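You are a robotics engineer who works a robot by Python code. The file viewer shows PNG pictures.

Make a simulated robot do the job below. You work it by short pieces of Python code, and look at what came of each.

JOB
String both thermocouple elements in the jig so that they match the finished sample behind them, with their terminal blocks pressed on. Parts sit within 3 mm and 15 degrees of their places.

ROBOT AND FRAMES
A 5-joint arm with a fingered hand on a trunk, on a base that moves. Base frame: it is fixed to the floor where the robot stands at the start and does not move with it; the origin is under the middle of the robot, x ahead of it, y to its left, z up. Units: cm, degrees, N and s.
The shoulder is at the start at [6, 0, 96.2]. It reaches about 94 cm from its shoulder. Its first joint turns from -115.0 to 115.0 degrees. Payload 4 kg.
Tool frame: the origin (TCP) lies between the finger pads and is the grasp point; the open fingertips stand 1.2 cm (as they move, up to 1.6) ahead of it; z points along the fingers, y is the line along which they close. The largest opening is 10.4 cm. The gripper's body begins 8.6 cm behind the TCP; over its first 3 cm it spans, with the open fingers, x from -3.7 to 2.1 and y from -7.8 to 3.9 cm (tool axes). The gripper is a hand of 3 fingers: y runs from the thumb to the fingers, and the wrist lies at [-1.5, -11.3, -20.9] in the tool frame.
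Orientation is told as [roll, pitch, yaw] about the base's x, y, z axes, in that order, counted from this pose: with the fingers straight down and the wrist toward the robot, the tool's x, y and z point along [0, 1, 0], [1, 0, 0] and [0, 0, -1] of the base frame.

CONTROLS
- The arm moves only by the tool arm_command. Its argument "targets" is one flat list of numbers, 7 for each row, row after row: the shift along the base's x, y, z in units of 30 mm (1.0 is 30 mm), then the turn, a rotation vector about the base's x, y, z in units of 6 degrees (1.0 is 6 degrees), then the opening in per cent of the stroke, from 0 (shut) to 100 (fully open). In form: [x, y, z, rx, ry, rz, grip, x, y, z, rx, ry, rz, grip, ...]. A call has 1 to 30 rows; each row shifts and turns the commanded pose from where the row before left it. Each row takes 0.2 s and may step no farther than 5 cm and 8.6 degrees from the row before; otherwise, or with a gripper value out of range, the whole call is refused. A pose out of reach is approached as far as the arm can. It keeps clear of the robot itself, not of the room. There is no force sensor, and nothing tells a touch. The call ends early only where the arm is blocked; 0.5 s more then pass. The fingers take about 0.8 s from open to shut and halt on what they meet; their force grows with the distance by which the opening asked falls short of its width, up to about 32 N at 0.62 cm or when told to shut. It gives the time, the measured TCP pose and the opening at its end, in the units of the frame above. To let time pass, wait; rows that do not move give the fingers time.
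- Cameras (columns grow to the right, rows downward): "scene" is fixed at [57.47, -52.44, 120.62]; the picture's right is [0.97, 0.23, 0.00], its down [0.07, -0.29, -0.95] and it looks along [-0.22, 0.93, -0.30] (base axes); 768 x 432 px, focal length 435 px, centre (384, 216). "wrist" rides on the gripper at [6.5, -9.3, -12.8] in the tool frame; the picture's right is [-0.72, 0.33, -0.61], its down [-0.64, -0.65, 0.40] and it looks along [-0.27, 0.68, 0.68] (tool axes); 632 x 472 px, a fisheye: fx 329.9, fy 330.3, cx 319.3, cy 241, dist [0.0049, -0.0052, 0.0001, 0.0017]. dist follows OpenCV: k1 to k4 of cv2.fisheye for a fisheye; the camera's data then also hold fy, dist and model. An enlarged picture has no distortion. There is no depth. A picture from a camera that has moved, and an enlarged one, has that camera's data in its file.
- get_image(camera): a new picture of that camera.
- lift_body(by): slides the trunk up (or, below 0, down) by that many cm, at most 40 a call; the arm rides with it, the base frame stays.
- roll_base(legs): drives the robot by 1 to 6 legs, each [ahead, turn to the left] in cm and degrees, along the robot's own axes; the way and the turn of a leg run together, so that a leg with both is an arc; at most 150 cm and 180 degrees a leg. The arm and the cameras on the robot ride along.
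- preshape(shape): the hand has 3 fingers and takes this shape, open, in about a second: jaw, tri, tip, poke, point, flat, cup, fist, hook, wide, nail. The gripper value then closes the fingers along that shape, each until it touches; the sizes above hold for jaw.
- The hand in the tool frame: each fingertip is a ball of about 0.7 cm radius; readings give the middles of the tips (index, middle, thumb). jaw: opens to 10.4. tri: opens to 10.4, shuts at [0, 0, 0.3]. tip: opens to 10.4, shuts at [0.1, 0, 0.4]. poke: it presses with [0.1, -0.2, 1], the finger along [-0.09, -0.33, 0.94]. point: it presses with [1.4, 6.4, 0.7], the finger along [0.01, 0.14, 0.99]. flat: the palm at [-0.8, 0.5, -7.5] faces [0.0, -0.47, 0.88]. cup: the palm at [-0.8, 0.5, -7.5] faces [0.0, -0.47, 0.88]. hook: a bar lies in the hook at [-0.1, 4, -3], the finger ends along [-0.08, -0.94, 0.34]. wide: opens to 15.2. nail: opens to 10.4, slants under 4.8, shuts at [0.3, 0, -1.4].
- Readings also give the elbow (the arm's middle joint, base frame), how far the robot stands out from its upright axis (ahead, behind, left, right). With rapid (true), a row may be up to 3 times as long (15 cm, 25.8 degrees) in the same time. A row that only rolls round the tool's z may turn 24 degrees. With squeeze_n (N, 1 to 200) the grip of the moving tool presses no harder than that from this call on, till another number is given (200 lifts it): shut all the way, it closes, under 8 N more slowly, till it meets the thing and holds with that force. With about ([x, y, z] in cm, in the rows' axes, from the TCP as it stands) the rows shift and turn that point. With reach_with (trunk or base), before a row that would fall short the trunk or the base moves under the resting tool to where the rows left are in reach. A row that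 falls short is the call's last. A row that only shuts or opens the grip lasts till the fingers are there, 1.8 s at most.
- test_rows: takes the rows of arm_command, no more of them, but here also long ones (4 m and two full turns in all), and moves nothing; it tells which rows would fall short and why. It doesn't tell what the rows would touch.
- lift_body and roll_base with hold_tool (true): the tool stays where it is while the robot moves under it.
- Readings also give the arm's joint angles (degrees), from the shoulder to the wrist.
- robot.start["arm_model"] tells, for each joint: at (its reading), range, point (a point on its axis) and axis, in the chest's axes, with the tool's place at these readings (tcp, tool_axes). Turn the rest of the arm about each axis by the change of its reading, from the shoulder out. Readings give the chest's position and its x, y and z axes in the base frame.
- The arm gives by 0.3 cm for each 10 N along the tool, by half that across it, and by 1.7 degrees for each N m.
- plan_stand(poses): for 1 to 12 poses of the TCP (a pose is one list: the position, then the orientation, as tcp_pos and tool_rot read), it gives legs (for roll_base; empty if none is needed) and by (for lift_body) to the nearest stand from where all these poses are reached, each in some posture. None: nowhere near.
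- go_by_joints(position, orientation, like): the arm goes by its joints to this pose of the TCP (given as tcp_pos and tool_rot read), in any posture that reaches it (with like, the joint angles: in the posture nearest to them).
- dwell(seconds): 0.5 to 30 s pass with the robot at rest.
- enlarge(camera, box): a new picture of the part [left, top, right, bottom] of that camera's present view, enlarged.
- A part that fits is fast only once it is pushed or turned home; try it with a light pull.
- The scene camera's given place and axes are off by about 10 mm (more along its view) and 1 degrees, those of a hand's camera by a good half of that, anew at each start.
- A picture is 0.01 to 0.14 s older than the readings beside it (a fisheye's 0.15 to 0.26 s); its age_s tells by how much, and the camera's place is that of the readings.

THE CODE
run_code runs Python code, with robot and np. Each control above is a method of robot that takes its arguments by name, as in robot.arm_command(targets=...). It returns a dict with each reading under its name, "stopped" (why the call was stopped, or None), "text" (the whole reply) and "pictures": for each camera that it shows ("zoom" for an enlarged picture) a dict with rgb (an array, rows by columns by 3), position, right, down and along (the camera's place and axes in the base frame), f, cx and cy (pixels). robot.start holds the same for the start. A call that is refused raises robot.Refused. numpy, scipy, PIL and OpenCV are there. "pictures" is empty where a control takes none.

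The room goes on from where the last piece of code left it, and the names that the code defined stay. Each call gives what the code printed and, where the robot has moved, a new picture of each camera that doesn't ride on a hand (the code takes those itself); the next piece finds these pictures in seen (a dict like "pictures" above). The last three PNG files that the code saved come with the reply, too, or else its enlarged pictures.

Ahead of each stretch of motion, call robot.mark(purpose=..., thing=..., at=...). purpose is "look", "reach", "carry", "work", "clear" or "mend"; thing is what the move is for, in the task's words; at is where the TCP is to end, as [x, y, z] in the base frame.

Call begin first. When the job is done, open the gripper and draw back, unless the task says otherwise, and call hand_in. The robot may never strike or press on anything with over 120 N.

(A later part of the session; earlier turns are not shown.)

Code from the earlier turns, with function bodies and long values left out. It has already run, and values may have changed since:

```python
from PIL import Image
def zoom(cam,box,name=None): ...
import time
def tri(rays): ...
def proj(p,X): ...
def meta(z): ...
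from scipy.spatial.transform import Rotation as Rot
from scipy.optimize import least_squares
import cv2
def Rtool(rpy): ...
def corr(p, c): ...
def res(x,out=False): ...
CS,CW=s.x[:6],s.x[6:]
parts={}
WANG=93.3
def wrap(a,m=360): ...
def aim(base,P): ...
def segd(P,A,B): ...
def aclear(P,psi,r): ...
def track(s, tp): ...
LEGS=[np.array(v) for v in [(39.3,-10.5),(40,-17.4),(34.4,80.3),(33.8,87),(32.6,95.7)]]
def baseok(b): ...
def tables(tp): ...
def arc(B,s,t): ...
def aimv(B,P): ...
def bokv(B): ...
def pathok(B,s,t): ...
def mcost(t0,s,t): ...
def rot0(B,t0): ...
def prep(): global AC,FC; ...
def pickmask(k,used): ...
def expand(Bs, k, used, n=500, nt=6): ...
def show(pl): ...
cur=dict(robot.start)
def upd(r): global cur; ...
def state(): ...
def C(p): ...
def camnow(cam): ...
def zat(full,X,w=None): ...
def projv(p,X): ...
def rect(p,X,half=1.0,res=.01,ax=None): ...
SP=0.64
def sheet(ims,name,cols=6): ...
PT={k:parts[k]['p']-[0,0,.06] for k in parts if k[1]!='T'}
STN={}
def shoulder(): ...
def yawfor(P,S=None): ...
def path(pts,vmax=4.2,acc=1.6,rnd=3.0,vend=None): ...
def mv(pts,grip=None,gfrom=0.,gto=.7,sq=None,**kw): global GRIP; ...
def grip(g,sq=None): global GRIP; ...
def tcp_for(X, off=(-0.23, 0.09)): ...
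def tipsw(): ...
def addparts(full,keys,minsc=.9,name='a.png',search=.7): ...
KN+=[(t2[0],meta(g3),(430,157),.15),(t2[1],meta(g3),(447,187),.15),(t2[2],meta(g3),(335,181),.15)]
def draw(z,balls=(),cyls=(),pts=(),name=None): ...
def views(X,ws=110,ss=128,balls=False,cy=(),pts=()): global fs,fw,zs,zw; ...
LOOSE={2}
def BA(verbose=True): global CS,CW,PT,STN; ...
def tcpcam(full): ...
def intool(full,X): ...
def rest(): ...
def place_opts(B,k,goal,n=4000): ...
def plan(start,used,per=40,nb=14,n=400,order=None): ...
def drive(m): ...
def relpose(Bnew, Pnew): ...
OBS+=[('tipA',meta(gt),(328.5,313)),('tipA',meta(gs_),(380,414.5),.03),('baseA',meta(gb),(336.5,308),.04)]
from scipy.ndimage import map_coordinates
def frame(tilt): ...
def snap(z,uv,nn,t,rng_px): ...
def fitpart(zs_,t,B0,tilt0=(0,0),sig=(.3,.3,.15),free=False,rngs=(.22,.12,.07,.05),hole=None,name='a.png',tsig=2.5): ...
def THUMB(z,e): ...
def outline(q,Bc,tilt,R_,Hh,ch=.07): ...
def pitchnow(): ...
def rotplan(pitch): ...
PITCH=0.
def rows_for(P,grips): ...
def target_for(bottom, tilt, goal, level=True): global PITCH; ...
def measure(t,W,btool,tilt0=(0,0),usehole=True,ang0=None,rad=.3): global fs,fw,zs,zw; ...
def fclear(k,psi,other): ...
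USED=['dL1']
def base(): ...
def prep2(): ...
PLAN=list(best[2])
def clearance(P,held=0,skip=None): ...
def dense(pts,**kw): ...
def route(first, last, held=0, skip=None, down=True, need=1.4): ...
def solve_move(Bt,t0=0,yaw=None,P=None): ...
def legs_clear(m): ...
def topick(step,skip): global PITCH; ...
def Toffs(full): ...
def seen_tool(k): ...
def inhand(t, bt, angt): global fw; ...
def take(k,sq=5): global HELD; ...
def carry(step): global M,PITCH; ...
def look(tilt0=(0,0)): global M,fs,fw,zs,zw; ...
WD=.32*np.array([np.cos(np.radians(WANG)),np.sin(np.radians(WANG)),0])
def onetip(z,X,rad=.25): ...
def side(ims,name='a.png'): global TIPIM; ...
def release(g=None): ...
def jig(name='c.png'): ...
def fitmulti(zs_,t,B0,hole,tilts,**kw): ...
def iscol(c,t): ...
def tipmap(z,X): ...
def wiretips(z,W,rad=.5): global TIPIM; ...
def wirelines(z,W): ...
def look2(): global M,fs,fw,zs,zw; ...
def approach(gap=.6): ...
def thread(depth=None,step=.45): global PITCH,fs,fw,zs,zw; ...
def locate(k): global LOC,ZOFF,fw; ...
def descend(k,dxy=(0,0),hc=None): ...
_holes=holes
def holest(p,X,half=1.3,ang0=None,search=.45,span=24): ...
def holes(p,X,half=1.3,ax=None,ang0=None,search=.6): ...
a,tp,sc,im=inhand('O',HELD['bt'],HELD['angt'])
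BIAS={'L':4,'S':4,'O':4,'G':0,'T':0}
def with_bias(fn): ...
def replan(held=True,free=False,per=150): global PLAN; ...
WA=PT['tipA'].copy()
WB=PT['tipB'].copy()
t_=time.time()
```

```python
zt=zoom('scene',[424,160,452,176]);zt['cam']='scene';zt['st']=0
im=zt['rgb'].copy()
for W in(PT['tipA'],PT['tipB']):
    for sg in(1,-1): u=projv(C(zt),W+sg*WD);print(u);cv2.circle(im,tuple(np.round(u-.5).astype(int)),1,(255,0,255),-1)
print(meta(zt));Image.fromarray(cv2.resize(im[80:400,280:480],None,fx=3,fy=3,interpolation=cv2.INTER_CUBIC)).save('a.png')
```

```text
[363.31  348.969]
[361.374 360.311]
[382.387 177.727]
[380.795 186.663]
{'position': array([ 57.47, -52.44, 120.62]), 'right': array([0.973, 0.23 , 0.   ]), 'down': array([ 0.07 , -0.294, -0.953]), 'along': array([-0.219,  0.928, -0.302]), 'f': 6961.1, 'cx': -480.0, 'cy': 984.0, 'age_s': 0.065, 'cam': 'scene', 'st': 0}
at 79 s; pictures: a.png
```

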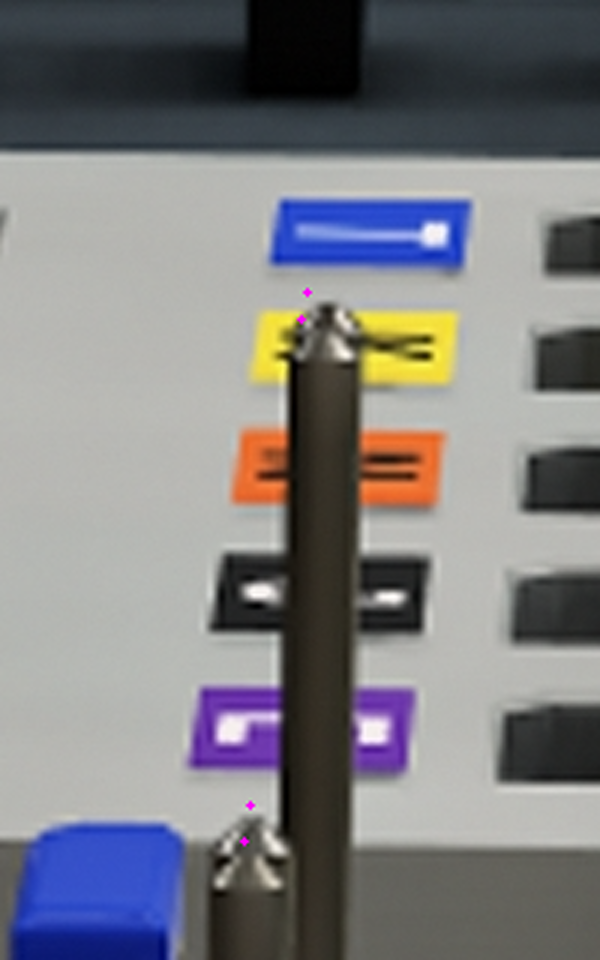

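```python
OBS=[o for o in OBS if not(o[0] in('tipA','tipB') and o[1]['cam']=='scene')]+[('tipB',meta(zt),(388.8,185.7),.012),('tipA',meta(zt),(363.2,358.3),.012)]
def BA(verbose=True):
    global CS,CW,PT,STN
    names=sorted({o[0] for o in OBS});sts=sorted({o[1]['st'] for o in OBS if o[1]['cam']=='wrist'})
    ni={n:12+3*i for i,n in enumerate(names)};o0=12+3*len(names);si={s_:o0+6*i for i,s_ in enumerate(sts)}
    x0=np.r_[CS,CW,np.concatenate([PT[n] for n in names]),np.concatenate([STN.get(s_,np.zeros(6)) for s_ in sts])]
    allo=[(o[0],o[1],o[2],(.02 if o[1]['cam']=='wrist' else .04) if len(o)<4 else o[3]) for o in OBS]+list(KN);Ms=[]
    for o in allo:
        p=o[1];U,_,Vt=np.linalg.svd(np.array([p['right'],p['down'],p['along']]).T);Ms.append(U@Vt)
    Ms=np.array(Ms);pos=np.array([o[1]['position'] for o in allo]);isw=np.array([o[1]['cam']=='wrist' for o in allo])
    dn=np.array([[(o[2][0]-o[1]['cx'])/o[1]['f'],(o[2][1]-o[1]['cy'])/o[1]['f'],1] for o in allo]);dn/=np.linalg.norm(dn,axis=1)[:,None]
    e1=np.cross([0,1,0],dn);e1/=np.linalg.norm(e1,axis=1)[:,None];e2=np.cross(dn,e1);sg=np.array([o[3] for o in allo])
    pi=np.array([ni[o[0]] for o in OBS])[:,None]+np.arange(3);kn=np.array([o[0] for o in KN])
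    sj=np.array([si.get(o[1]['st'],o0) for o in allo])[:,None]+np.arange(6);use=isw.copy();use[len(OBS):]=False
    ss=np.array([[.07,.07,.1,.12,.12,.3 if s_ in LOOSE else .07] for s_ in sts])
    def f(x):
        X=np.r_[x[pi],kn];c=np.where(isw[:,None],x[6:12],x[:6]);d=x[sj]*use[:,None]
        v=Rot.from_rotvec(-np.radians(d[:,:3])).apply(X-pos-d[:,3:])
        v=np.einsum('nji,nj->ni',Ms,v)-c[:,3:];v=Rot.from_rotvec(-np.radians(c[:,:3])).apply(v)
        r=[(np.c_[(v*e1).sum(1),(v*e2).sum(1)]/sg[:,None]).ravel()]
        for t in('L','SO','G'):
            z=np.array([x[ni[n]+2] for n in names if n[0] in 'bd' and n[1] in t and len(n)==3]);r.append((z-z.mean())/.02)
        g=lambda n:x[ni[n]:ni[n]+3]
        r+=[(g('tipA')-g('baseA'))[:2]/.3,(g('tipB')-g('baseB'))[:2]/.3,[(g('tipA')-g('tipB'))[2]/.02,(g('baseA')-g('baseB'))[2]/.04]]
        r+=[x[:3]/.8,x[3:6]/1.,x[6:9]/.5,x[9:12]/.55,(x[o0:].reshape(-1,6)/ss).ravel()]
        return np.concatenate(r)
    s=least_squares(f,x0,loss='soft_l1',f_scale=2);x=s.x;CS,CW=x[:6].copy(),x[6:12].copy()
    for n in names: PT[n]=x[ni[n]:ni[n]+3].copy()
    for k in parts:
        if k in PT: parts[k]['p']=PT[k]+[0,0,.06]
    STN={s_:x[si[s_]:si[s_]+6].copy() for s_ in sts}
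    if verbose:
        sd=np.sqrt(np.diag(np.linalg.inv(s.jac.T@s.jac)));r=f(x)[:2*len(allo)].reshape(-1,2)
        print('CS',CS,sd[:6]);print('CW',CW,sd[6:12]);print('rms',r.std(),'bad',[(allo[i][0],allo[i][1]['cam'],allo[i][1]['st'],r[i].round(1)) for i in np.where(abs(r).max(1)>3)[0]])
        print({n:(PT[n].round(2),sd[ni[n]:ni[n]+3].round(2)) for n in('tipA','tipB','baseA','baseB','dL1','dO3','dG2','bL1')});print({k:v.round(2) for k,v in list(STN.items())[-7:]})
BA();M=look();M=approach()
```

```text
CS [ 0.45   1.019  1.247  0.242 -1.914  0.842] [0.098 0.108 0.103 0.158 0.146 0.155]
CW [-0.249 -0.127 -0.417 -0.331 -0.17  -0.215] [0.097 0.089 0.083 0.063 0.062 0.087]
rms 0.3045746620038794 bad []
{'tipA': (array([ 50.17,  29.79, 104.89]), array([0.05, 0.08, 0.06])), 'tipB': (array([ 49.47,  40.78, 104.88]), array([0.06, 0.08, 0.06])), 'baseA': (array([50.17, 29.83, 84.64]), array([0.06, 0.07, 0.08])), 'baseB': (array([49.5 , 40.86, 84.67]), array([0.07, 0.07, 0.08])), 'dL1': (array([49.16, 16.48, 84.24]), array([0.06, 0.07, 0.08])), 'dO3': (array([55.77,  3.93, 82.35]), array([0.07, 0.08, 0.08])), 'dG2': (array([55.21, -2.76, 81.45]), array([0.08, 0.08, 0.08])), 'bL1': (array([42.27, 74.64, 84.24]), array([0.1 , 0.09, 0.08]))}
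{10: array([ 0.04,  0.03, -0.03, -0.02, -0.  , -0.05]), 20: array([-0.01,  0.01, -0.02, -0.08, -0.07, -0.01]), 28: array([-0.01, -0.  , -0.01,  0.01, -0.05,  0.01]), 33: array([ 0.  ,  0.01,  0.01, -0.06,  0.03, -0.01]), 43: array([ 0.01, -0.01,  0.02,  0.13,  0.11, -0.  ]), 50: array([ 0.  ,  0.  ,  0.04,  0.09,  0.03, -0.03]), 57: array([ 0.01, -0.  ,  0.01,  0.04,  0.08, -0.01])}
tips -0.04 -0.09 -74 93 holes ang 93.2 sc 0.96 yaw err -0.1 tilt [-0.1  3.5] [40, 32] tool [-0.08 -0.01  1.5 ] | tips sc 93 shift [ 0.05  0.07 -0.03] | wire-bottom [ 0.03 -0.08 -2.  ]
err [ 0.05 -0.19 -0.07] t 80.1 tcp [49.42, 40.79, 106.83] rot [0.0, -2.8, -31.8] gap 0.64 base [-13.31, 84.12, -85.8] chest [-13.15, 83.8, 110.03] q [-53.9, 40.6, 0.0, 65.4, 0.0, 34.2, 0.0]
lines 0.01 sc 17 shift [-0.02  0.02  0.1 ] tilt [-3.1 -0.6] [39, 31] tool [-0.06 -0.04  1.5 ] was [-0.08 -0.01  1.5 ] | wire-bottom [ 0.03  0.07 -0.62]
at 81 s; pictures: scene, a.png, b.png
```

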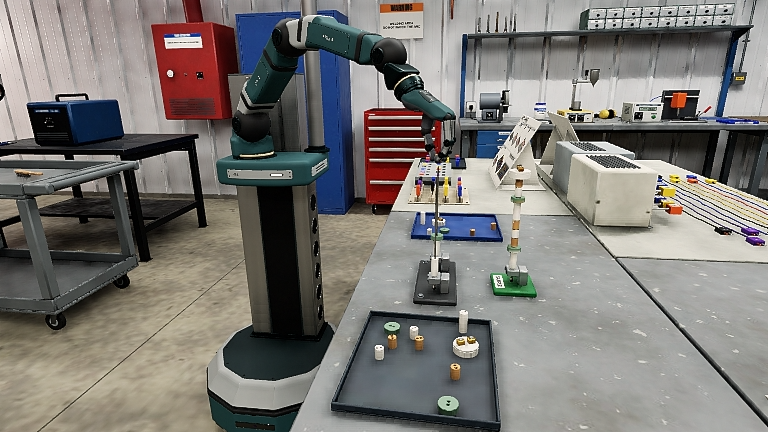

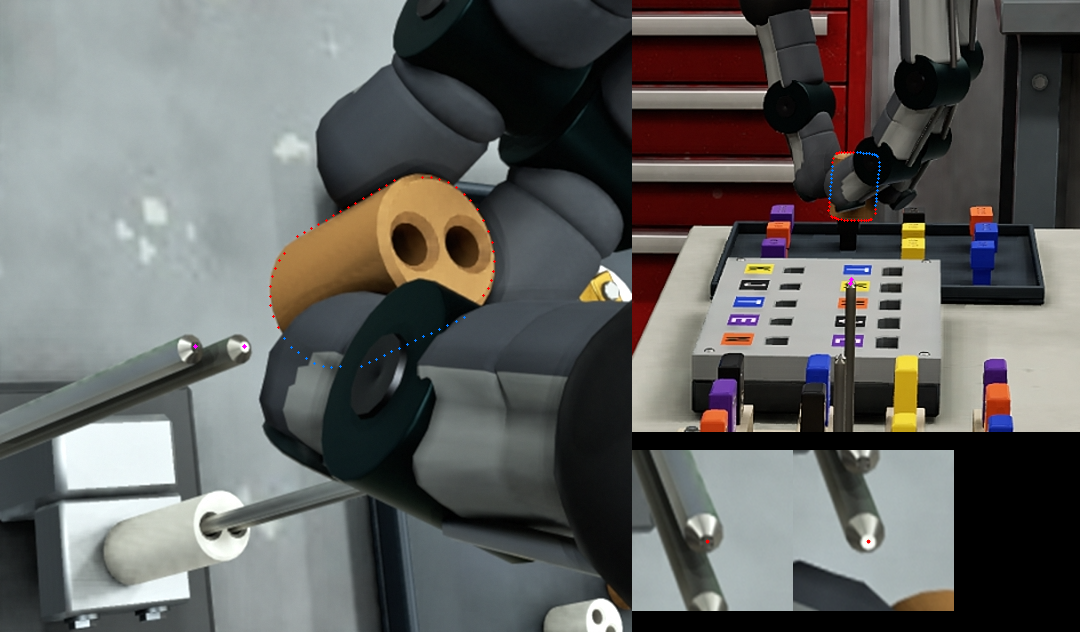

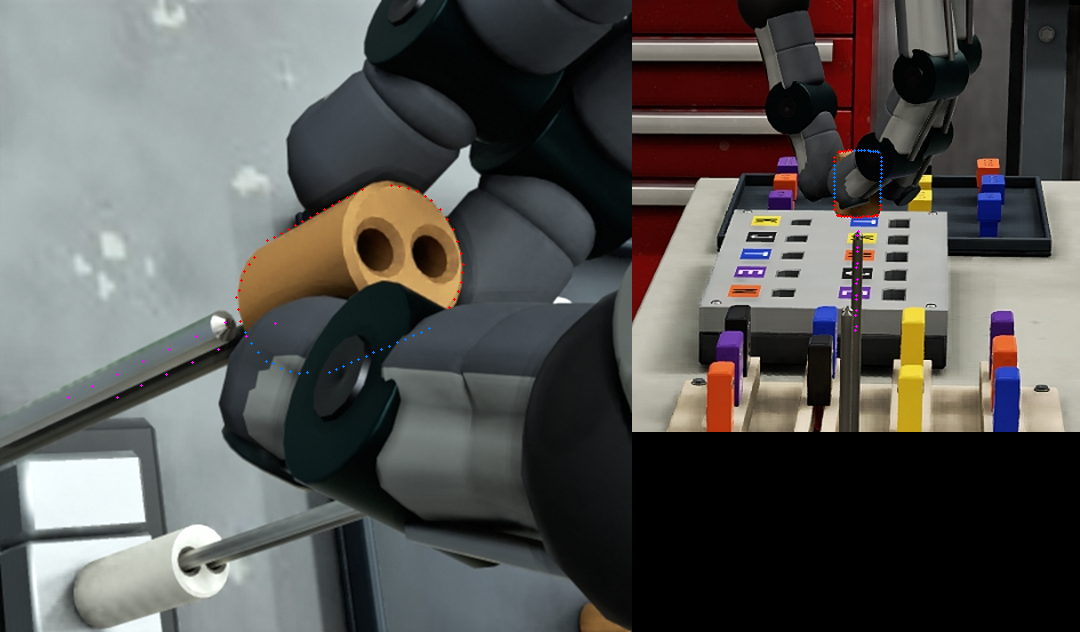

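```python
thread()
```

```text
moved [ 0.11  0.17 -2.01] asked [0.03 0.07] -2.12 t 82.6 tcp [49.52, 40.98, 104.83] rot [0.0, -2.8, -31.7] gap 0.75 base [-13.31, 84.11, -85.8] chest [-13.16, 83.78, 110.03] q [-54.0, 41.3, 0.0, 67.6, 0.0, 31.2, 0.0]
at 83 s; pictures: scene, a.png
```

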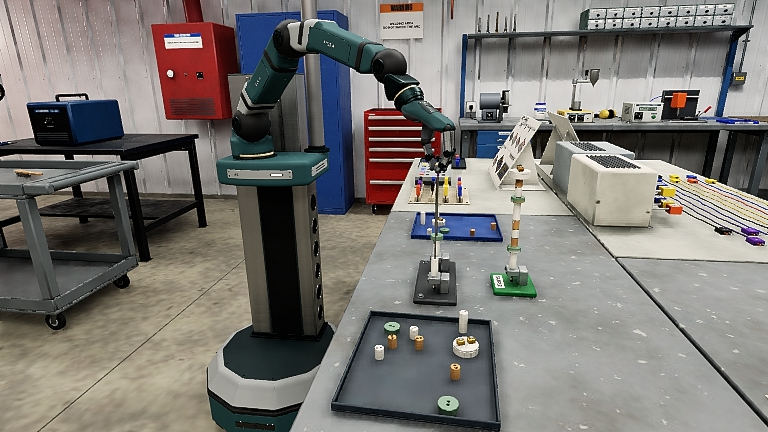

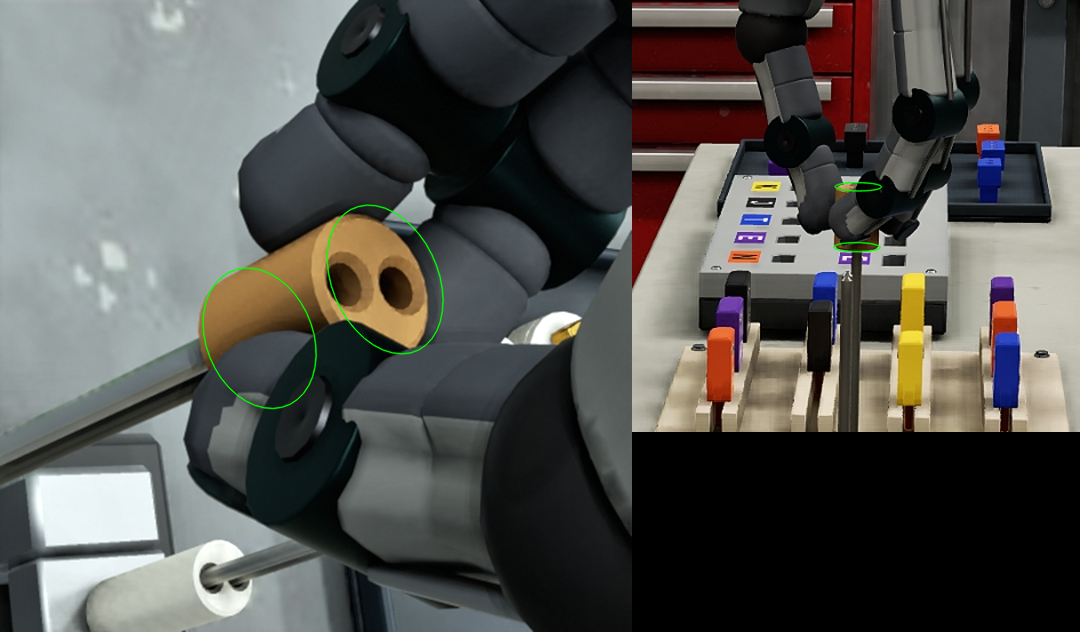

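```python
def target_for(bottom,tilt,goal,level=True):
    global PITCH
    Rt=Rtool(cur['tool_rot']);T=np.array(cur['tcp_pos']);tx=np.r_[tilt,0]@Rt[:,0];t=HELD['k'][1]
    if t in 'SO': tx=tx*.6 if abs(tx)>2.5 else 0
    PITCH=(pitchnow()-(tx if abs(tx)>1.2 else 0)) if level else None
    b=bottom-T;P=T+goal-bottom
    for _ in range(3):
        R_=Rot.from_euler('z',yawfor(P)-yawfor(T),degrees=True)*Rot.from_rotvec(rotplan(PITCH));P=goal-R_.apply(b)
    return P
def fetch():
    k=PLAN[0][0];topick(PLAN[0],LAST);jig();descend(k);sc=take(k);return sc
def done():
    global LAST
    release();LAST=PLAN.pop(0)[0][0]
done();fetch()
```

```text
t 83.8 tcp [49.49, 41.13, 104.9] rot [0.0, -2.8, -31.7] gap 2.16 base [-13.31, 84.12, -85.8] chest [-13.16, 83.81, 110.03] q [-54.1, 41.3, 0.0, 67.7, 0.0, 31.2, 0.1]
[[0.63, 1.83, 0.45], [-1.03, 1.71, 0.43], [-0.05, -1.89, 0.3]]
bS2 psi 1.1 r 58.9 q1 -86.9 fc 1.56 arm 31.1
err [-0.06 -0.28 -0.15] t 87.4 tcp [45.96, 80.48, 86.55] rot [-0.2, -0.1, 1.3] gap 2.15 base [-13.31, 84.12, -85.8] chest [-13.16, 83.81, 110.03] q [-87.0, 38.5, 0.0, 106.3, 0.0, -1.9, -0.2]
bS2 n 3 shift [0.11 0.01 0.03] res 0.03 ang 55.8 tool [ 0.11 -0.02  4.29] zoff 0.09
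err [0.05 0.11 0.02] t 89.2 tcp [46.03, 80.83, 81.8] rot [-0.1, -0.1, 1.5] gap 2.15 base [-13.31, 84.12, -85.8] chest [-13.15, 83.81, 110.03] q [-87.3, 44.7, 0.0, 105.2, 0.0, -7.0, 0.0]
t 90.3 tcp [46.04, 80.84, 81.81] rot [-0.1, -0.1, 1.5] gap 0.7 base [-13.31, 84.12, -85.8] chest [-13.16, 83.81, 110.03] q [-87.3, 44.7, 0.0, 105.2, 0.0, -7.0, 0.0]
[[0.62, 0.83, 0.38], [-1.09, 1.01, 0.39], [-0.12, -1.32, 0.38]]
in hand: turn 0.1 sc 0.67 top [-0.37 -0.   -0.4 ] gap 0.59 [[0.62, 0.83, 0.38], [-1.06, 0.89, 0.44], [-0.12, -1.32, 0.38]]
at 91 s; pictures: scene, a.png, c.png, b.png
```

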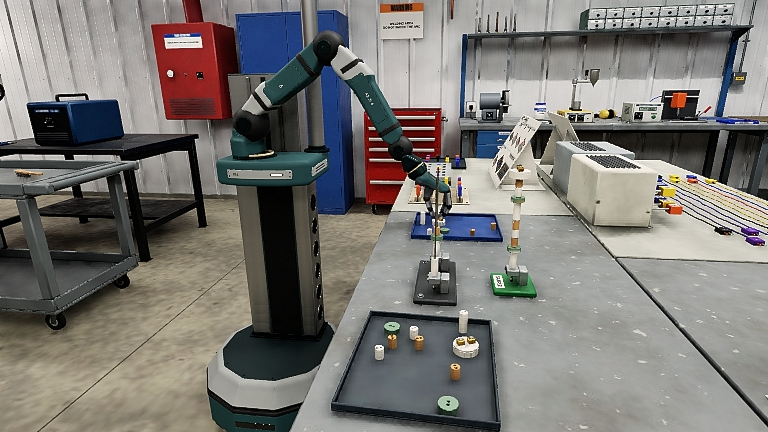

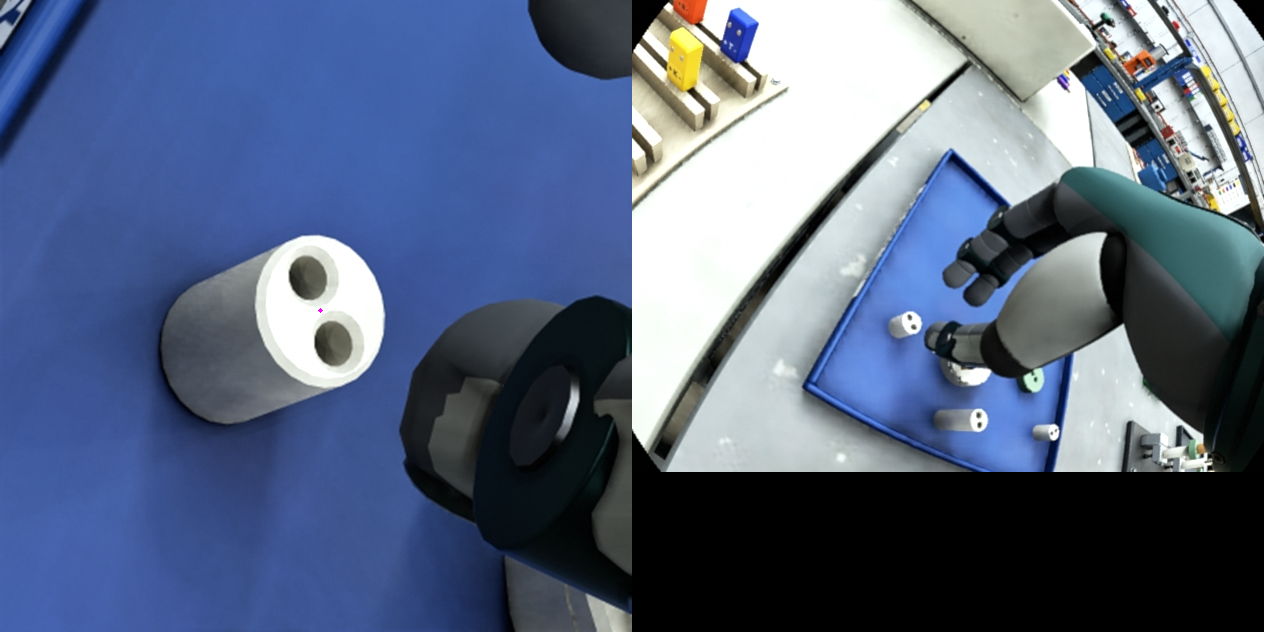

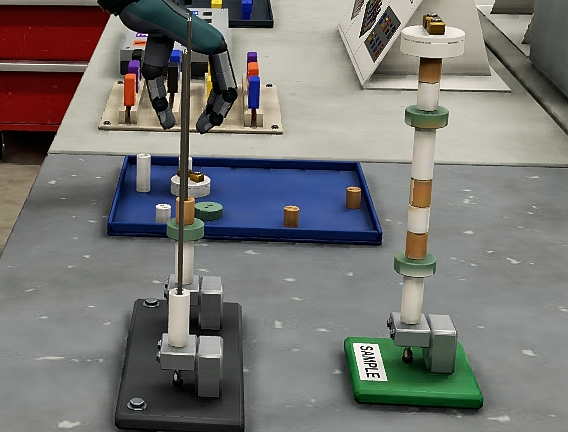

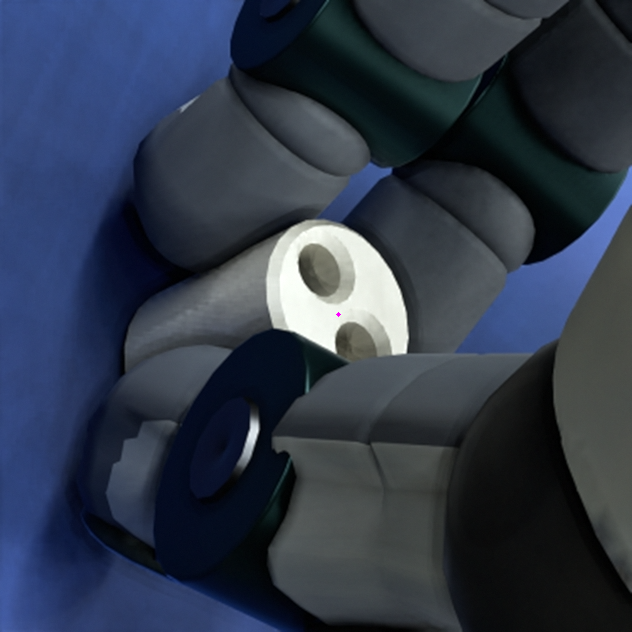

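```python
Rt=Rtool(cur['tool_rot']);zq=zat(fw,tcpcam(fw)+Rt@(np.array(HELD['bt'])-[0,0,1.81]))
print(meta(zq)['cx'],meta(zq)['cy'],meta(zq)['f'],HELD)
THB=(np.array([(110,375),(165,339),(226,339),(250,327),(287,322),(347,354),(380,348),(560,347)])-[zq['cx'],zq['cy']])/zq['f']
def holest(p,X,half=1.3,ang0=None,search=.45,span=16):
    im,g=rect(p,X,1.1,.02);I=cv2.GaussianBlur(im.astype(np.float32).max(2),(0,0),1);xx,yy=np.meshgrid(g,g[::-1])
    uv=(projv(C(p),np.asarray(X)+np.stack([xx,yy,0*xx],-1))-[p['cx'],p['cy']])/p['f']
    vis=uv[...,1]<np.interp(uv[...,0],THB[:,0],THB[:,1]) if HELDT in 'LSO' else np.ones_like(xx,bool)
    def dd(a,x,y):
        c,s_=np.cos(np.radians(a))*SP/2,np.sin(np.radians(a))*SP/2;return np.minimum(np.hypot(x-c,y-s_),np.hypot(x+c,y+s_))
    tm=lambda d,r=.205:1/(1+np.exp(np.clip(-(d-r)/.02,-30,30)));best=(-9,);X2,Y2,I2,V2=xx[::2,::2],yy[::2,::2],I[::2,::2],vis[::2,::2]
    for a in ang0+np.arange(-span,span+1,4):
        for x in np.arange(-.36,.37,.04):
            for y in np.arange(-.36,.37,.04):
                d=dd(a,X2-x,Y2-y);sel=(d<.29)&V2
                if sel.sum()<170: continue
                u=tm(d[sel]);u-=u.mean();w=I2[sel]-I2[sel].mean();sc=u@w/np.sqrt((u@u)*(w@w)+1e-9)
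                if sc>best[0]: best=(sc,x,y,a)
    sc,x,y,a=best;v=[x,y,a]
    for _ in range(2):
        sel=(dd(v[2],xx-v[0],yy-v[1])<.29)&vis
        def f(v):
            T_=tm(dd(v[2],xx[sel]-v[0],yy[sel]-v[1]));A=np.c_[T_,np.ones_like(T_)];return A@np.linalg.lstsq(A,I[sel],rcond=None)[0]-I[sel]
        v=least_squares(f,v,x_scale=[.01,.01,1]).x
    sc=np.sqrt(1-f(v).var()/I[sel].var());c=np.asarray(X)+[v[0],v[1],0]
    return dict(c=c,ang=v[2]%180,sc=sc,r=.2,uv=projv(C(p),c),vis=im)
_inhand=inhand
def inhand(t,bt,angt):
    global HELDT
    HELDT=t;return _inhand(t,bt,angt)
a,tp,sc,im=inhand('S',HELD['bt'],HELD['angt']);Image.fromarray(im).save('c.png')
```

```text
231.7 -143.4 2241.8 {'k': 'bS2', 'bt': array([-0.15 , -0.08 ,  1.413]), 'angt': np.float64(54.34102336031703)}
in hand: turn 3.5 sc 0.92 top [-0.36  0.02 -0.4 ] gap 0.59 [[0.62, 0.83, 0.38], [-1.06, 0.89, 0.44], [-0.12, -1.32, 0.38]]
at 91 s; pictures: c.png
```

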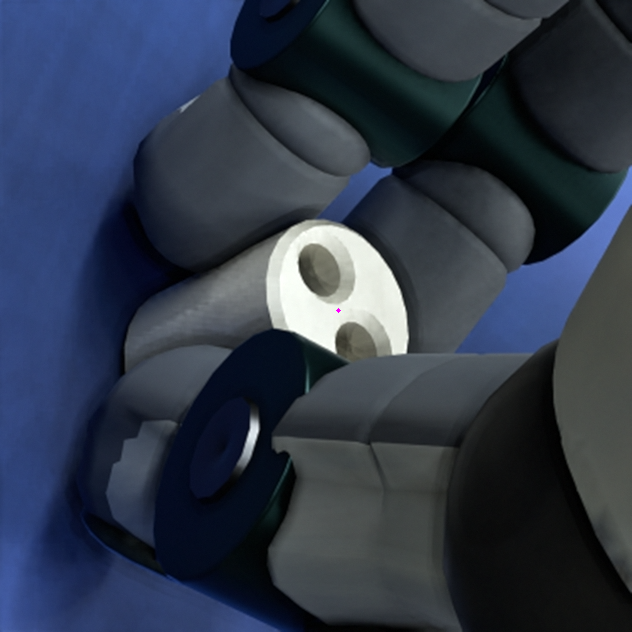

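```python
HELD['angt']=a;HELD['bt'][:2]=tp[:2]
def bring(free=False):
    global M
    b=replan(free=free);print([(s[0],np.round(s[1]).tolist(),np.round(s[4]).tolist()) for s in PLAN[:3]])
    M=carry(PLAN[0])
    if M['sc']>35 and abs(wrap(M['ang']-WANG,180))<7 and np.hypot(*M['tilt'])<7: M=approach()
    else: print('CHECK')
bring()
```

```text
same order 2030
[('bS2', [0.0, 0.0, 0.0], [0.0, 72.0, 20.0]), ('bO2', [0.0, -15.0, 0.0], [0.0, -61.0, -37.0]), ('bL1', [0.0, 0.0, 0.0], [-2.0, 92.0, 46.0])]
goal 35.5 r 53.1 q1 -101.0 [ 0.  72.4 20.3] [42.7 28.7]
err [-0.03 -0.01 -0.  ] t 93.2 tcp [37.96, 93.27, 109.61] rot [-0.2, -0.4, 15.4] gap 0.63 base [-13.31, 84.12, -85.8] chest [-13.18, 83.81, 110.03] q [-101.0, 7.7, 0.0, 109.2, 0.0, 25.8, -0.3]
in hand: turn -4.9 sc 0.97 top [-0.47  0.02 -0.4 ] gap 0.63 [[0.62, 0.83, 0.38], [-1.09, 1.05, 0.44], [0.04, -1.15, 0.22]]
drive [[76.9, 22.2]] off [ 0.4 -0.7  0.2]
t 97.5 tcp [50.96, 38.35, 109.59] rot [0.0, -0.3, 38.0] gap 0.64 base [7.28, 9.72, -63.4] chest [7.16, 9.84, 110.09] q [-101.1, 7.8, 0.0, 109.1, 0.0, 25.7, -0.2]
err [ 0.01 -0.19 -0.01] t 98.7 tcp [49.4, 41.05, 108.01] rot [-0.1, -0.1, 41.5] gap 0.64 base [7.27, 9.73, -63.3] chest [7.16, 9.83, 110.09] q [-104.4, 10.1, 0.0, 108.9, 0.0, 23.8, -0.2]
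tips -0.01 -0.03 -30 15 holes ang 94.7 sc 0.96 yaw err 1.4 tilt [-1.3  3.4] [32, 35] tool [-0.44 -0.12  1.28] | tips sc 16 shift [0. 0. 0.] | wire-bottom [-0.17  0.02 -1.9 ]
CHECK
at 99 s; pictures: scene, a.png
```

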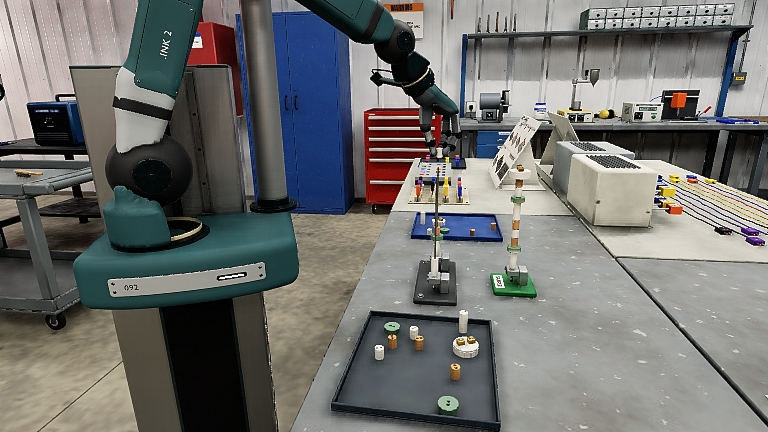

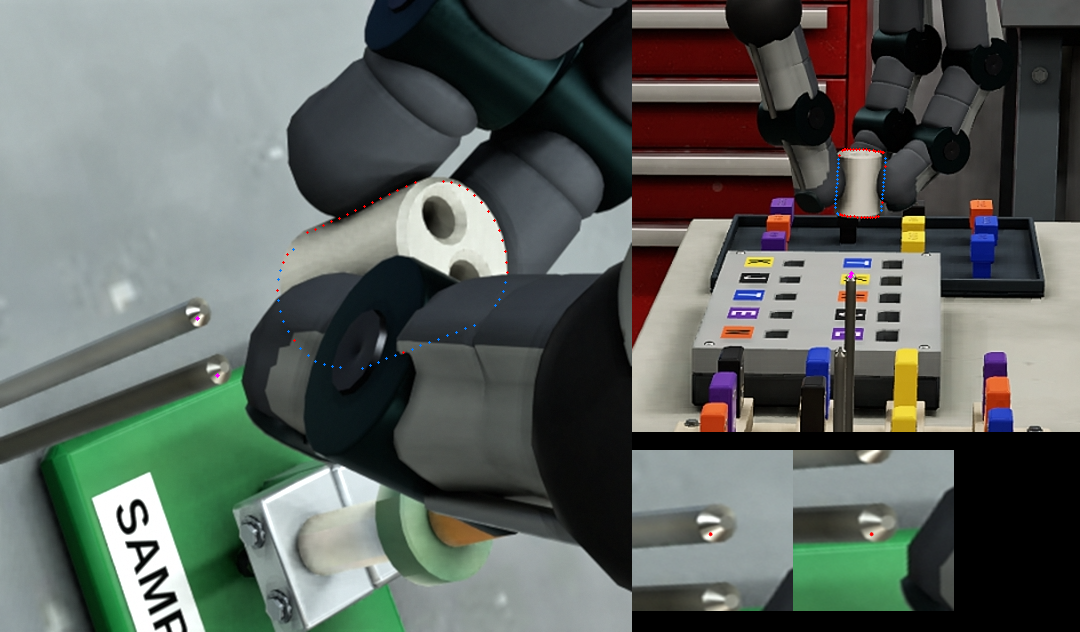

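```python
_wt=wiretips
def wiretips(z,W,rad=.5):
    global TIPIM
    q=C(z);v=W-q['position'];tn=np.hypot(v[0],v[1])/-v[2];vh=v[:2]/np.hypot(v[0],v[1]);s=np.array([-vh[1],vh[0]])
    im,g=rect(z,W,2.2,.01);I=cv2.GaussianBlur(im.astype(np.float32),(0,0),.8);gx=np.gradient(I,axis=1);gy=-np.gradient(I,axis=0)
    o=np.arange(-.52,.521,.01);ox,oy=np.meshgrid(o,o);S1=np.zeros_like(ox);S2=np.zeros_like(ox);e=abs(WD[:2]@s)
    def G(p,n):
        M_=np.minimum(np.linalg.norm(gx*n[0]+gy*n[1],axis=-1),12);return map_coordinates(M_,[(2.2-p[1]-oy)/.01,(2.2+p[0]+ox)/.01],order=1)
    for sg in(1,-1):
        c=sg*WD[:2]-vh*.13*tn
        for a in np.radians(np.linspace(-70,70,9)): n=np.cos(a)*vh+np.sin(a)*s;S1+=G(c+.157*n,n)-.5*G(c+.23*n,n)
        for sd in(1,-1):
            if e<.17 and sd*np.sign(sg*WD[:2]@s)<0: continue
            for l in(.1,.3,.5,.7,.9): S2+=G(c-vh*l+sd*.152*s,s)-.5*G(c-vh*l+sd*.09*s,s)
    D=S1/18+S2/(20 if e>=.17 else 10)-3*(ox**2+oy**2);j=np.unravel_index(D.argmax(),D.shape);a=np.array([ox[j],oy[j],0])
    c2,sc2,_=_wt(z,W);agree=np.linalg.norm(c2-W-a)<.06 and sc2>35;print('| outline',a[:2].round(2),'%.1f'%D[j],'agree' if agree else '',end=' ')
    if agree: a=(a+2*(c2-W))/3
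    ims=[]
    for sg in(1,-1):
        i_,_=rect(z,W+sg*WD,.65,1.3/160);c=(a[:2]-vh*.13*tn)
        cv2.circle(i_,(int(round(80+a[0]*123)),int(round(80-a[1]*123))),1,(255,0,0),-1);cv2.circle(i_,(int(round(80+c[0]*123)),int(round(80-c[1]*123))),22,(255,255,0),1);ims.append(i_[:161,:161])
    TIPIM=np.concatenate(ims,1)
    return W+a,(99 if agree or D[j]>7 else 0),None
M=look()
```

```text
tips -0.01 -0.03 -29 15 | outline [0.13 0.05] 16.8  holes ang 94.7 sc 0.96 yaw err 1.4 tilt [-1.3  2.5] [31, 44] tool [-0.42 -0.15  1.21] | tips sc 99 shift [-0.08 -0.05 -0.06] | wire-bottom [-0.04  0.08 -1.9 ]
at 99 s; pictures: a.png
```

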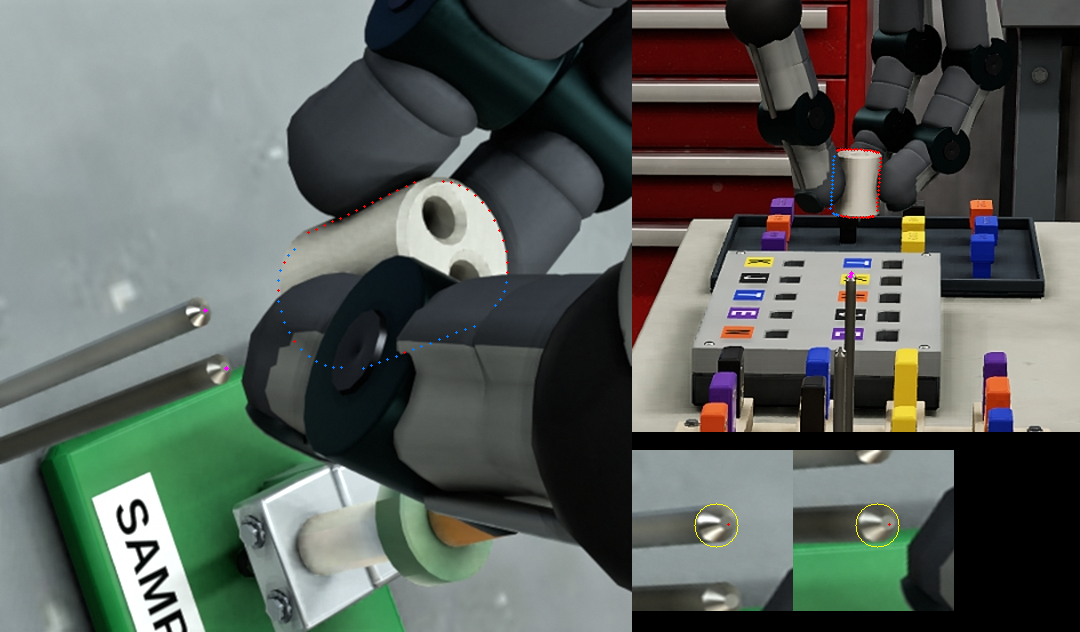

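```python
def finish():
    global M
    d=M['W']-M['B']
    if np.hypot(d[0],d[1])<.25 and .3<-d[2]<.9: thread()
    else: print('NOT THREADED',d)
M=approach();finish()
```

```text
err [-0.06  0.2   0.07] t 100.3 tcp [49.27, 41.3, 106.77] rot [-0.2, -2.1, 41.6] gap 0.64 base [7.27, 9.73, -63.3] chest [7.18, 9.83, 110.09] q [-104.6, 10.1, 0.0, 111.8, 0.0, 19.1, -0.3]
lines 0.12 sc 33 shift [-0.01 -0.12 -0.13] tilt [0.3 0.6] [30, 45] tool [-0.36 -0.14  1.22] was [-0.42 -0.15  1.21] | wire-bottom [ 0.14 -0.02 -0.64]
moved [ 0.24 -0.2  -2.16] asked [ 0.14 -0.02] -2.14 t 102.9 tcp [49.49, 41.14, 104.62] rot [-0.2, -2.0, 41.6] gap 0.64 base [7.27, 9.73, -63.3] chest [7.15, 9.82, 110.09] q [-104.5, 12.0, 0.0, 113.3, 0.0, 15.7, -0.4]
at 103 s; pictures: scene, b.png, a.png
```

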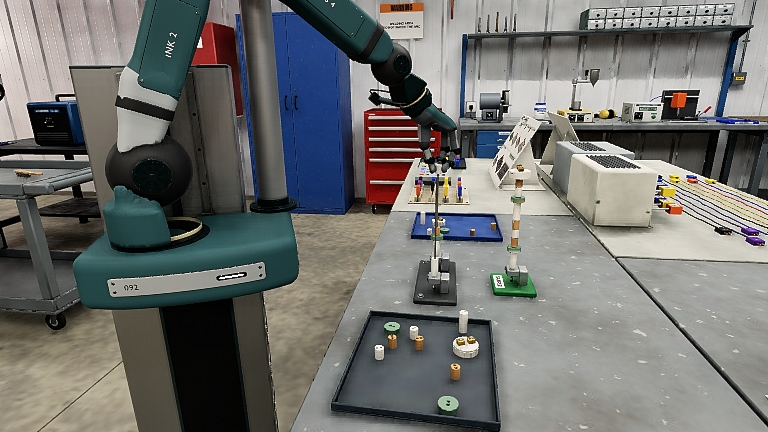

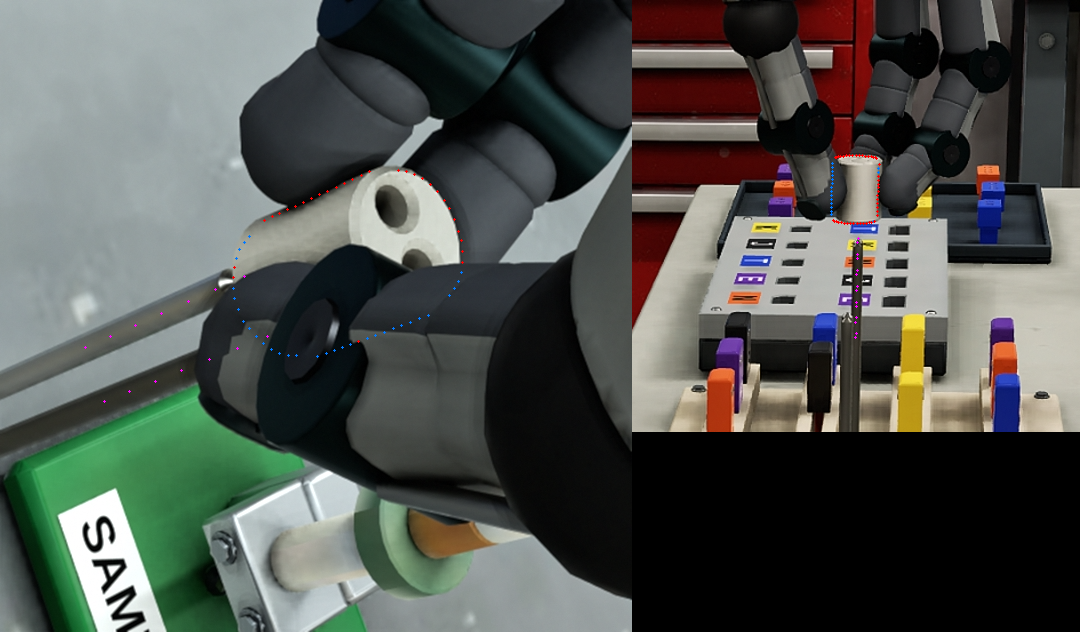

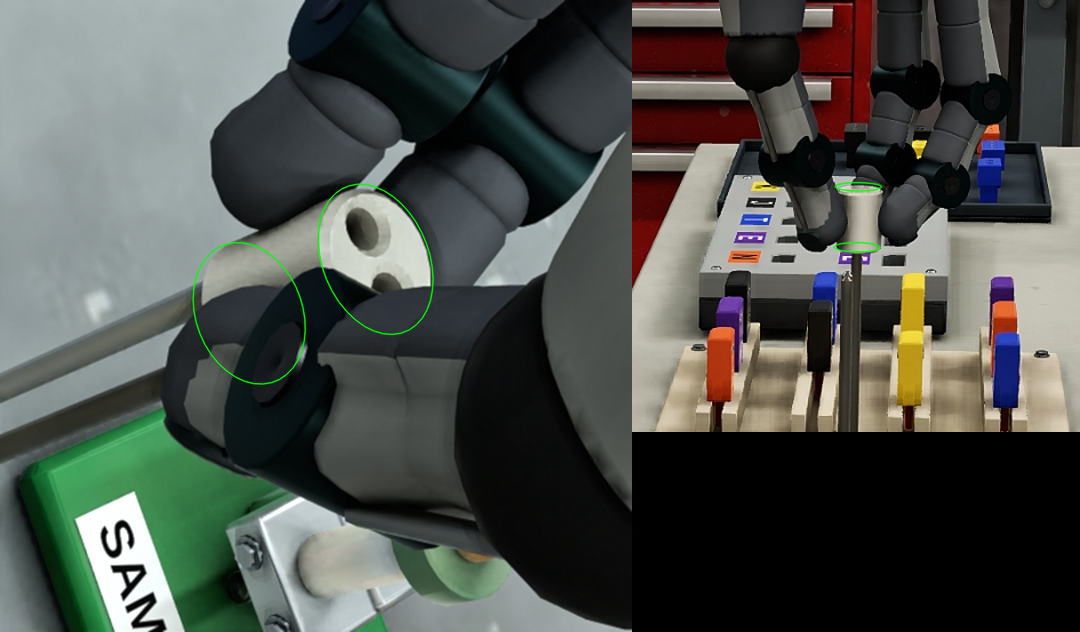

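```python
def legs_clear(m):
    B=rot0(base(),m[0]);E=np.array([arc(B,m[1]*f,m[2]*f) for f in np.linspace(.15,1,12)])
    return min(np.hypot(E[:,0]-l[0],E[:,1]-l[1]).min() for l in LEGS),(34.1-.058*E[:,1]-E[:,0]).min()
def fetch(free=False):
    replan(held=False,free=free);print([(s[0],np.round(s[1]).tolist(),np.round(s[4]).tolist()) for s in PLAN[:3]])
    k=PLAN[0][0];topick(PLAN[0],LAST);jig();descend(k);sc=take(k);return sc
done();fetch()
```

```text
t 103.9 tcp [49.52, 41.15, 104.61] rot [-0.2, -2.0, 41.6] gap 2.0 base [7.27, 9.73, -63.3] chest [7.17, 9.82, 110.09] q [-104.5, 12.0, 0.0, 113.3, 0.0, 15.7, -0.4]
[[0.57, 1.84, 0.36], [-1.02, 1.8, 0.47], [-0.11, -1.96, 0.31]]
same order 1866
[('bO2', [0.0, -25.0, -0.0], [0.0, -61.0, -53.0]), ('bL1', [0.0, 0.0, 0.0], [0.0, 93.0, 58.0]), ('dG2', [0.0, 0.0, 0.0], [0.0, -30.0, -9.0])]
bO2 psi 33.1 r 70.6 q1 -96.4 fc 1.72 arm 8.0
err [-0.07  0.09 -0.11] t 106.6 tcp [68.27, 44.08, 109.69] rot [0.1, -0.2, 32.9] gap 2.0 base [7.27, 9.73, -63.3] chest [7.17, 9.82, 110.09] q [-96.1, 37.6, 0.0, 65.0, 0.0, 40.4, 0.1]
drive [[-24.7, 0.0]] off [-0.2  0.4 -0.1]
t 108.6 tcp [57.04, 66.27, 109.66] rot [0.1, -0.1, 32.9] gap 2.0 base [-4.07, 32.19, -63.4] chest [-3.95, 32.09, 110.02] q [-96.1, 37.6, 0.0, 65.0, 0.0, 40.4, 0.1]
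err [-0.12 -0.04 -0.07] t 111.2 tcp [57.07, 66.2, 86.63] rot [0.1, -0.1, 32.9] gap 2.0 base [-4.06, 32.18, -63.3] chest [-3.93, 32.06, 110.02] q [-96.1, 53.2, 0.0, 76.6, 0.0, 13.1, 0.1]
bO2 n 4 shift [-0.05  0.   -0.05] res 0.03 ang 161.7 tool [-0.24  0.09  4.35] zoff 0.07
err [0.01 0.24 0.07] t 113.1 tcp [57.25, 66.45, 81.87] rot [0.2, -0.1, 32.9] gap 2.0 base [-4.06, 32.18, -63.3] chest [-3.93, 32.05, 110.02] q [-96.2, 59.0, 0.0, 74.4, 0.0, 9.6, 0.1]
t 114.2 tcp [57.26, 66.44, 81.89] rot [0.2, -0.1, 32.9] gap 0.68 base [-4.06, 32.18, -63.3] chest [-3.93, 32.05, 110.02] q [-96.2, 59.0, 0.0, 74.4, 0.0, 9.6, 0.1]
[[0.67, 1.09, 0.39], [-1.14, 1.07, 0.38], [-0.03, -0.97, 0.21]]
in hand: turn 4.1 sc 0.64 top [-0.1  -0.46 -0.42] gap 0.63 [[0.66, 1.1, 0.44], [-1.14, 1.07, 0.38], [-0.03, -0.97, 0.21]]
at 115 s; pictures: scene, a.png, c.png, b.png
```

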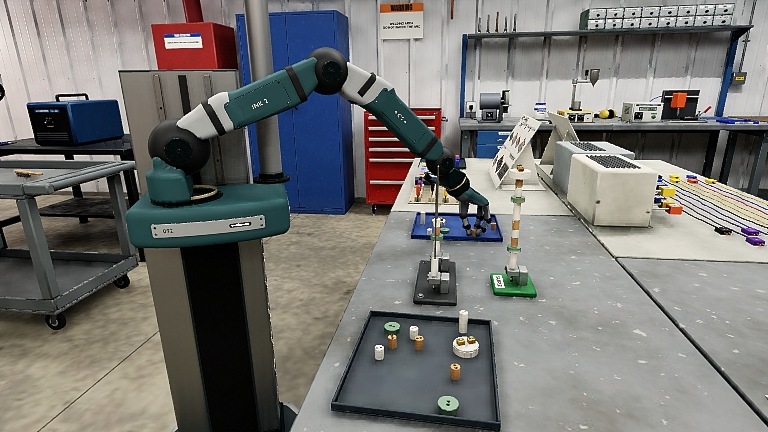

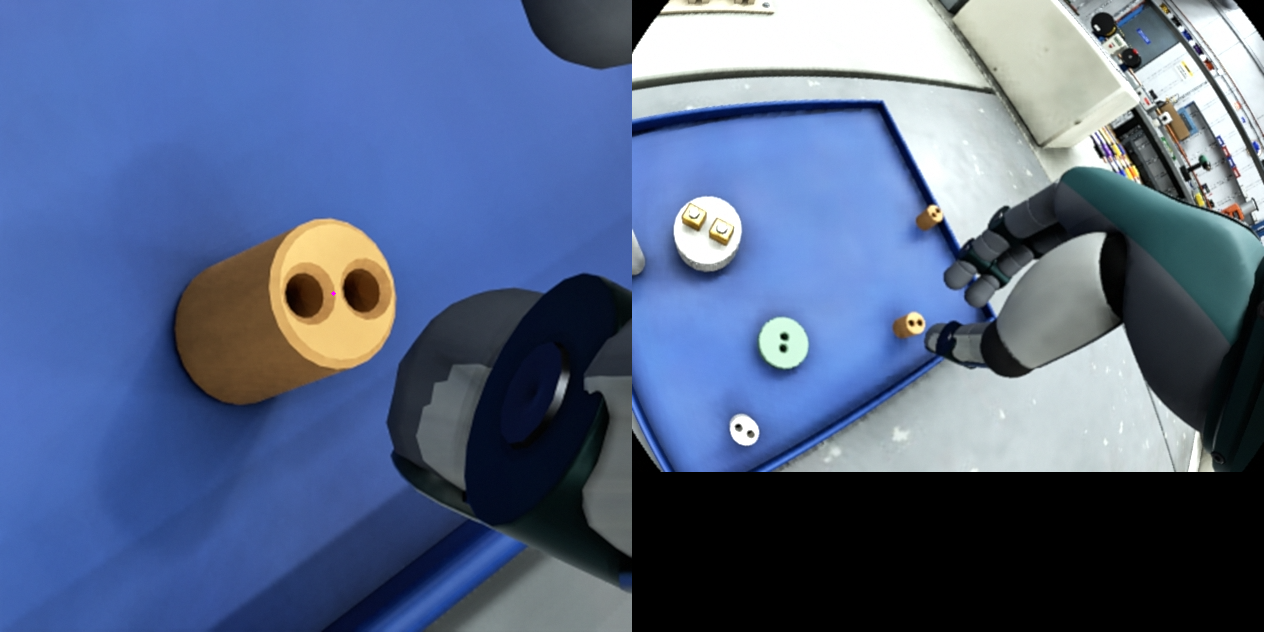

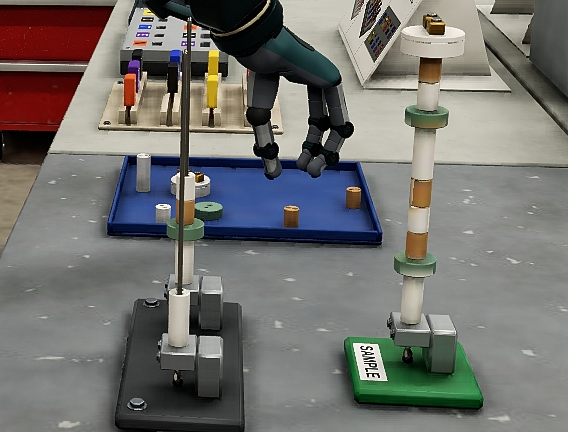

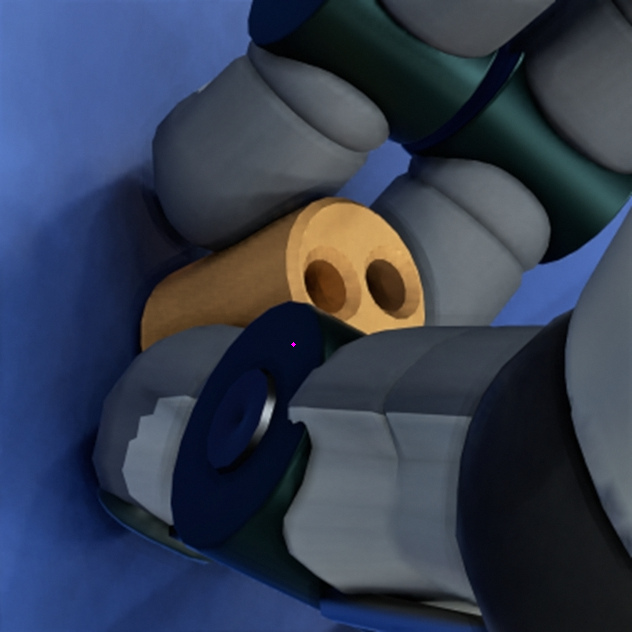

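```python
THB0=THB.copy()
def circum():
    F=np.array(cur['fingertips'])[:,:2];A=2*(F[1:]-F[0]);b=(F[1:]**2).sum(1)-(F[0]**2).sum();return np.linalg.solve(A,b)
def inhand(t,bt,angt):
    global HELDT,THB
    HELDT=t;th=np.array(cur['fingertips'][2]);dy=th[1]+1.32;dz=th[2]-.38
    THB=THB0+(np.array([.33,-.65])*dy+np.array([-.61,.4])*dz)/14+[0,-.002]
    bt=np.array(bt,float)
    if t in 'LSO': bt[:2]=(bt[:2]+circum()+[-.1,.05])/2
    return _inhand(t,bt,angt)
print(circum());a,tp,sc,im=inhand('O',HELD['bt'],HELD['angt'])
fs=camnow('scene');B0=tcpcam(fw)+Rtool(cur['tool_rot'])@np.r_[tp[:2],HELD['bt'][2]];zw=zat(fw,B0+[0,0,1],90);zs=zat(fs,B0+[0,0,1],50)
h=holes(zw,B0+[0,0,1.81],ang0=a+cur['tool_rot'][2],search=.4)
x,ims,n=fitpart([zw],'O',B0,hole=h['uv'],tsig=6,sig=(.25,.25,.05));print(x,n,intool(fw,x[:3]));side([ims[0],zs['rgb']])
```

```text
[-0.226  0.245]
in hand: turn -0.9 sc 0.96 top [-0.42  0.31 -0.42] gap 0.63 [[0.66, 1.1, 0.44], [-1.14, 1.07, 0.38], [-0.03, -0.97, 0.21]]
[57.575 66.179 80.504 -1.064  4.177  0.71   1.9  ] [34] [-0.387  0.185  1.388]
at 115 s; pictures: a.png
```

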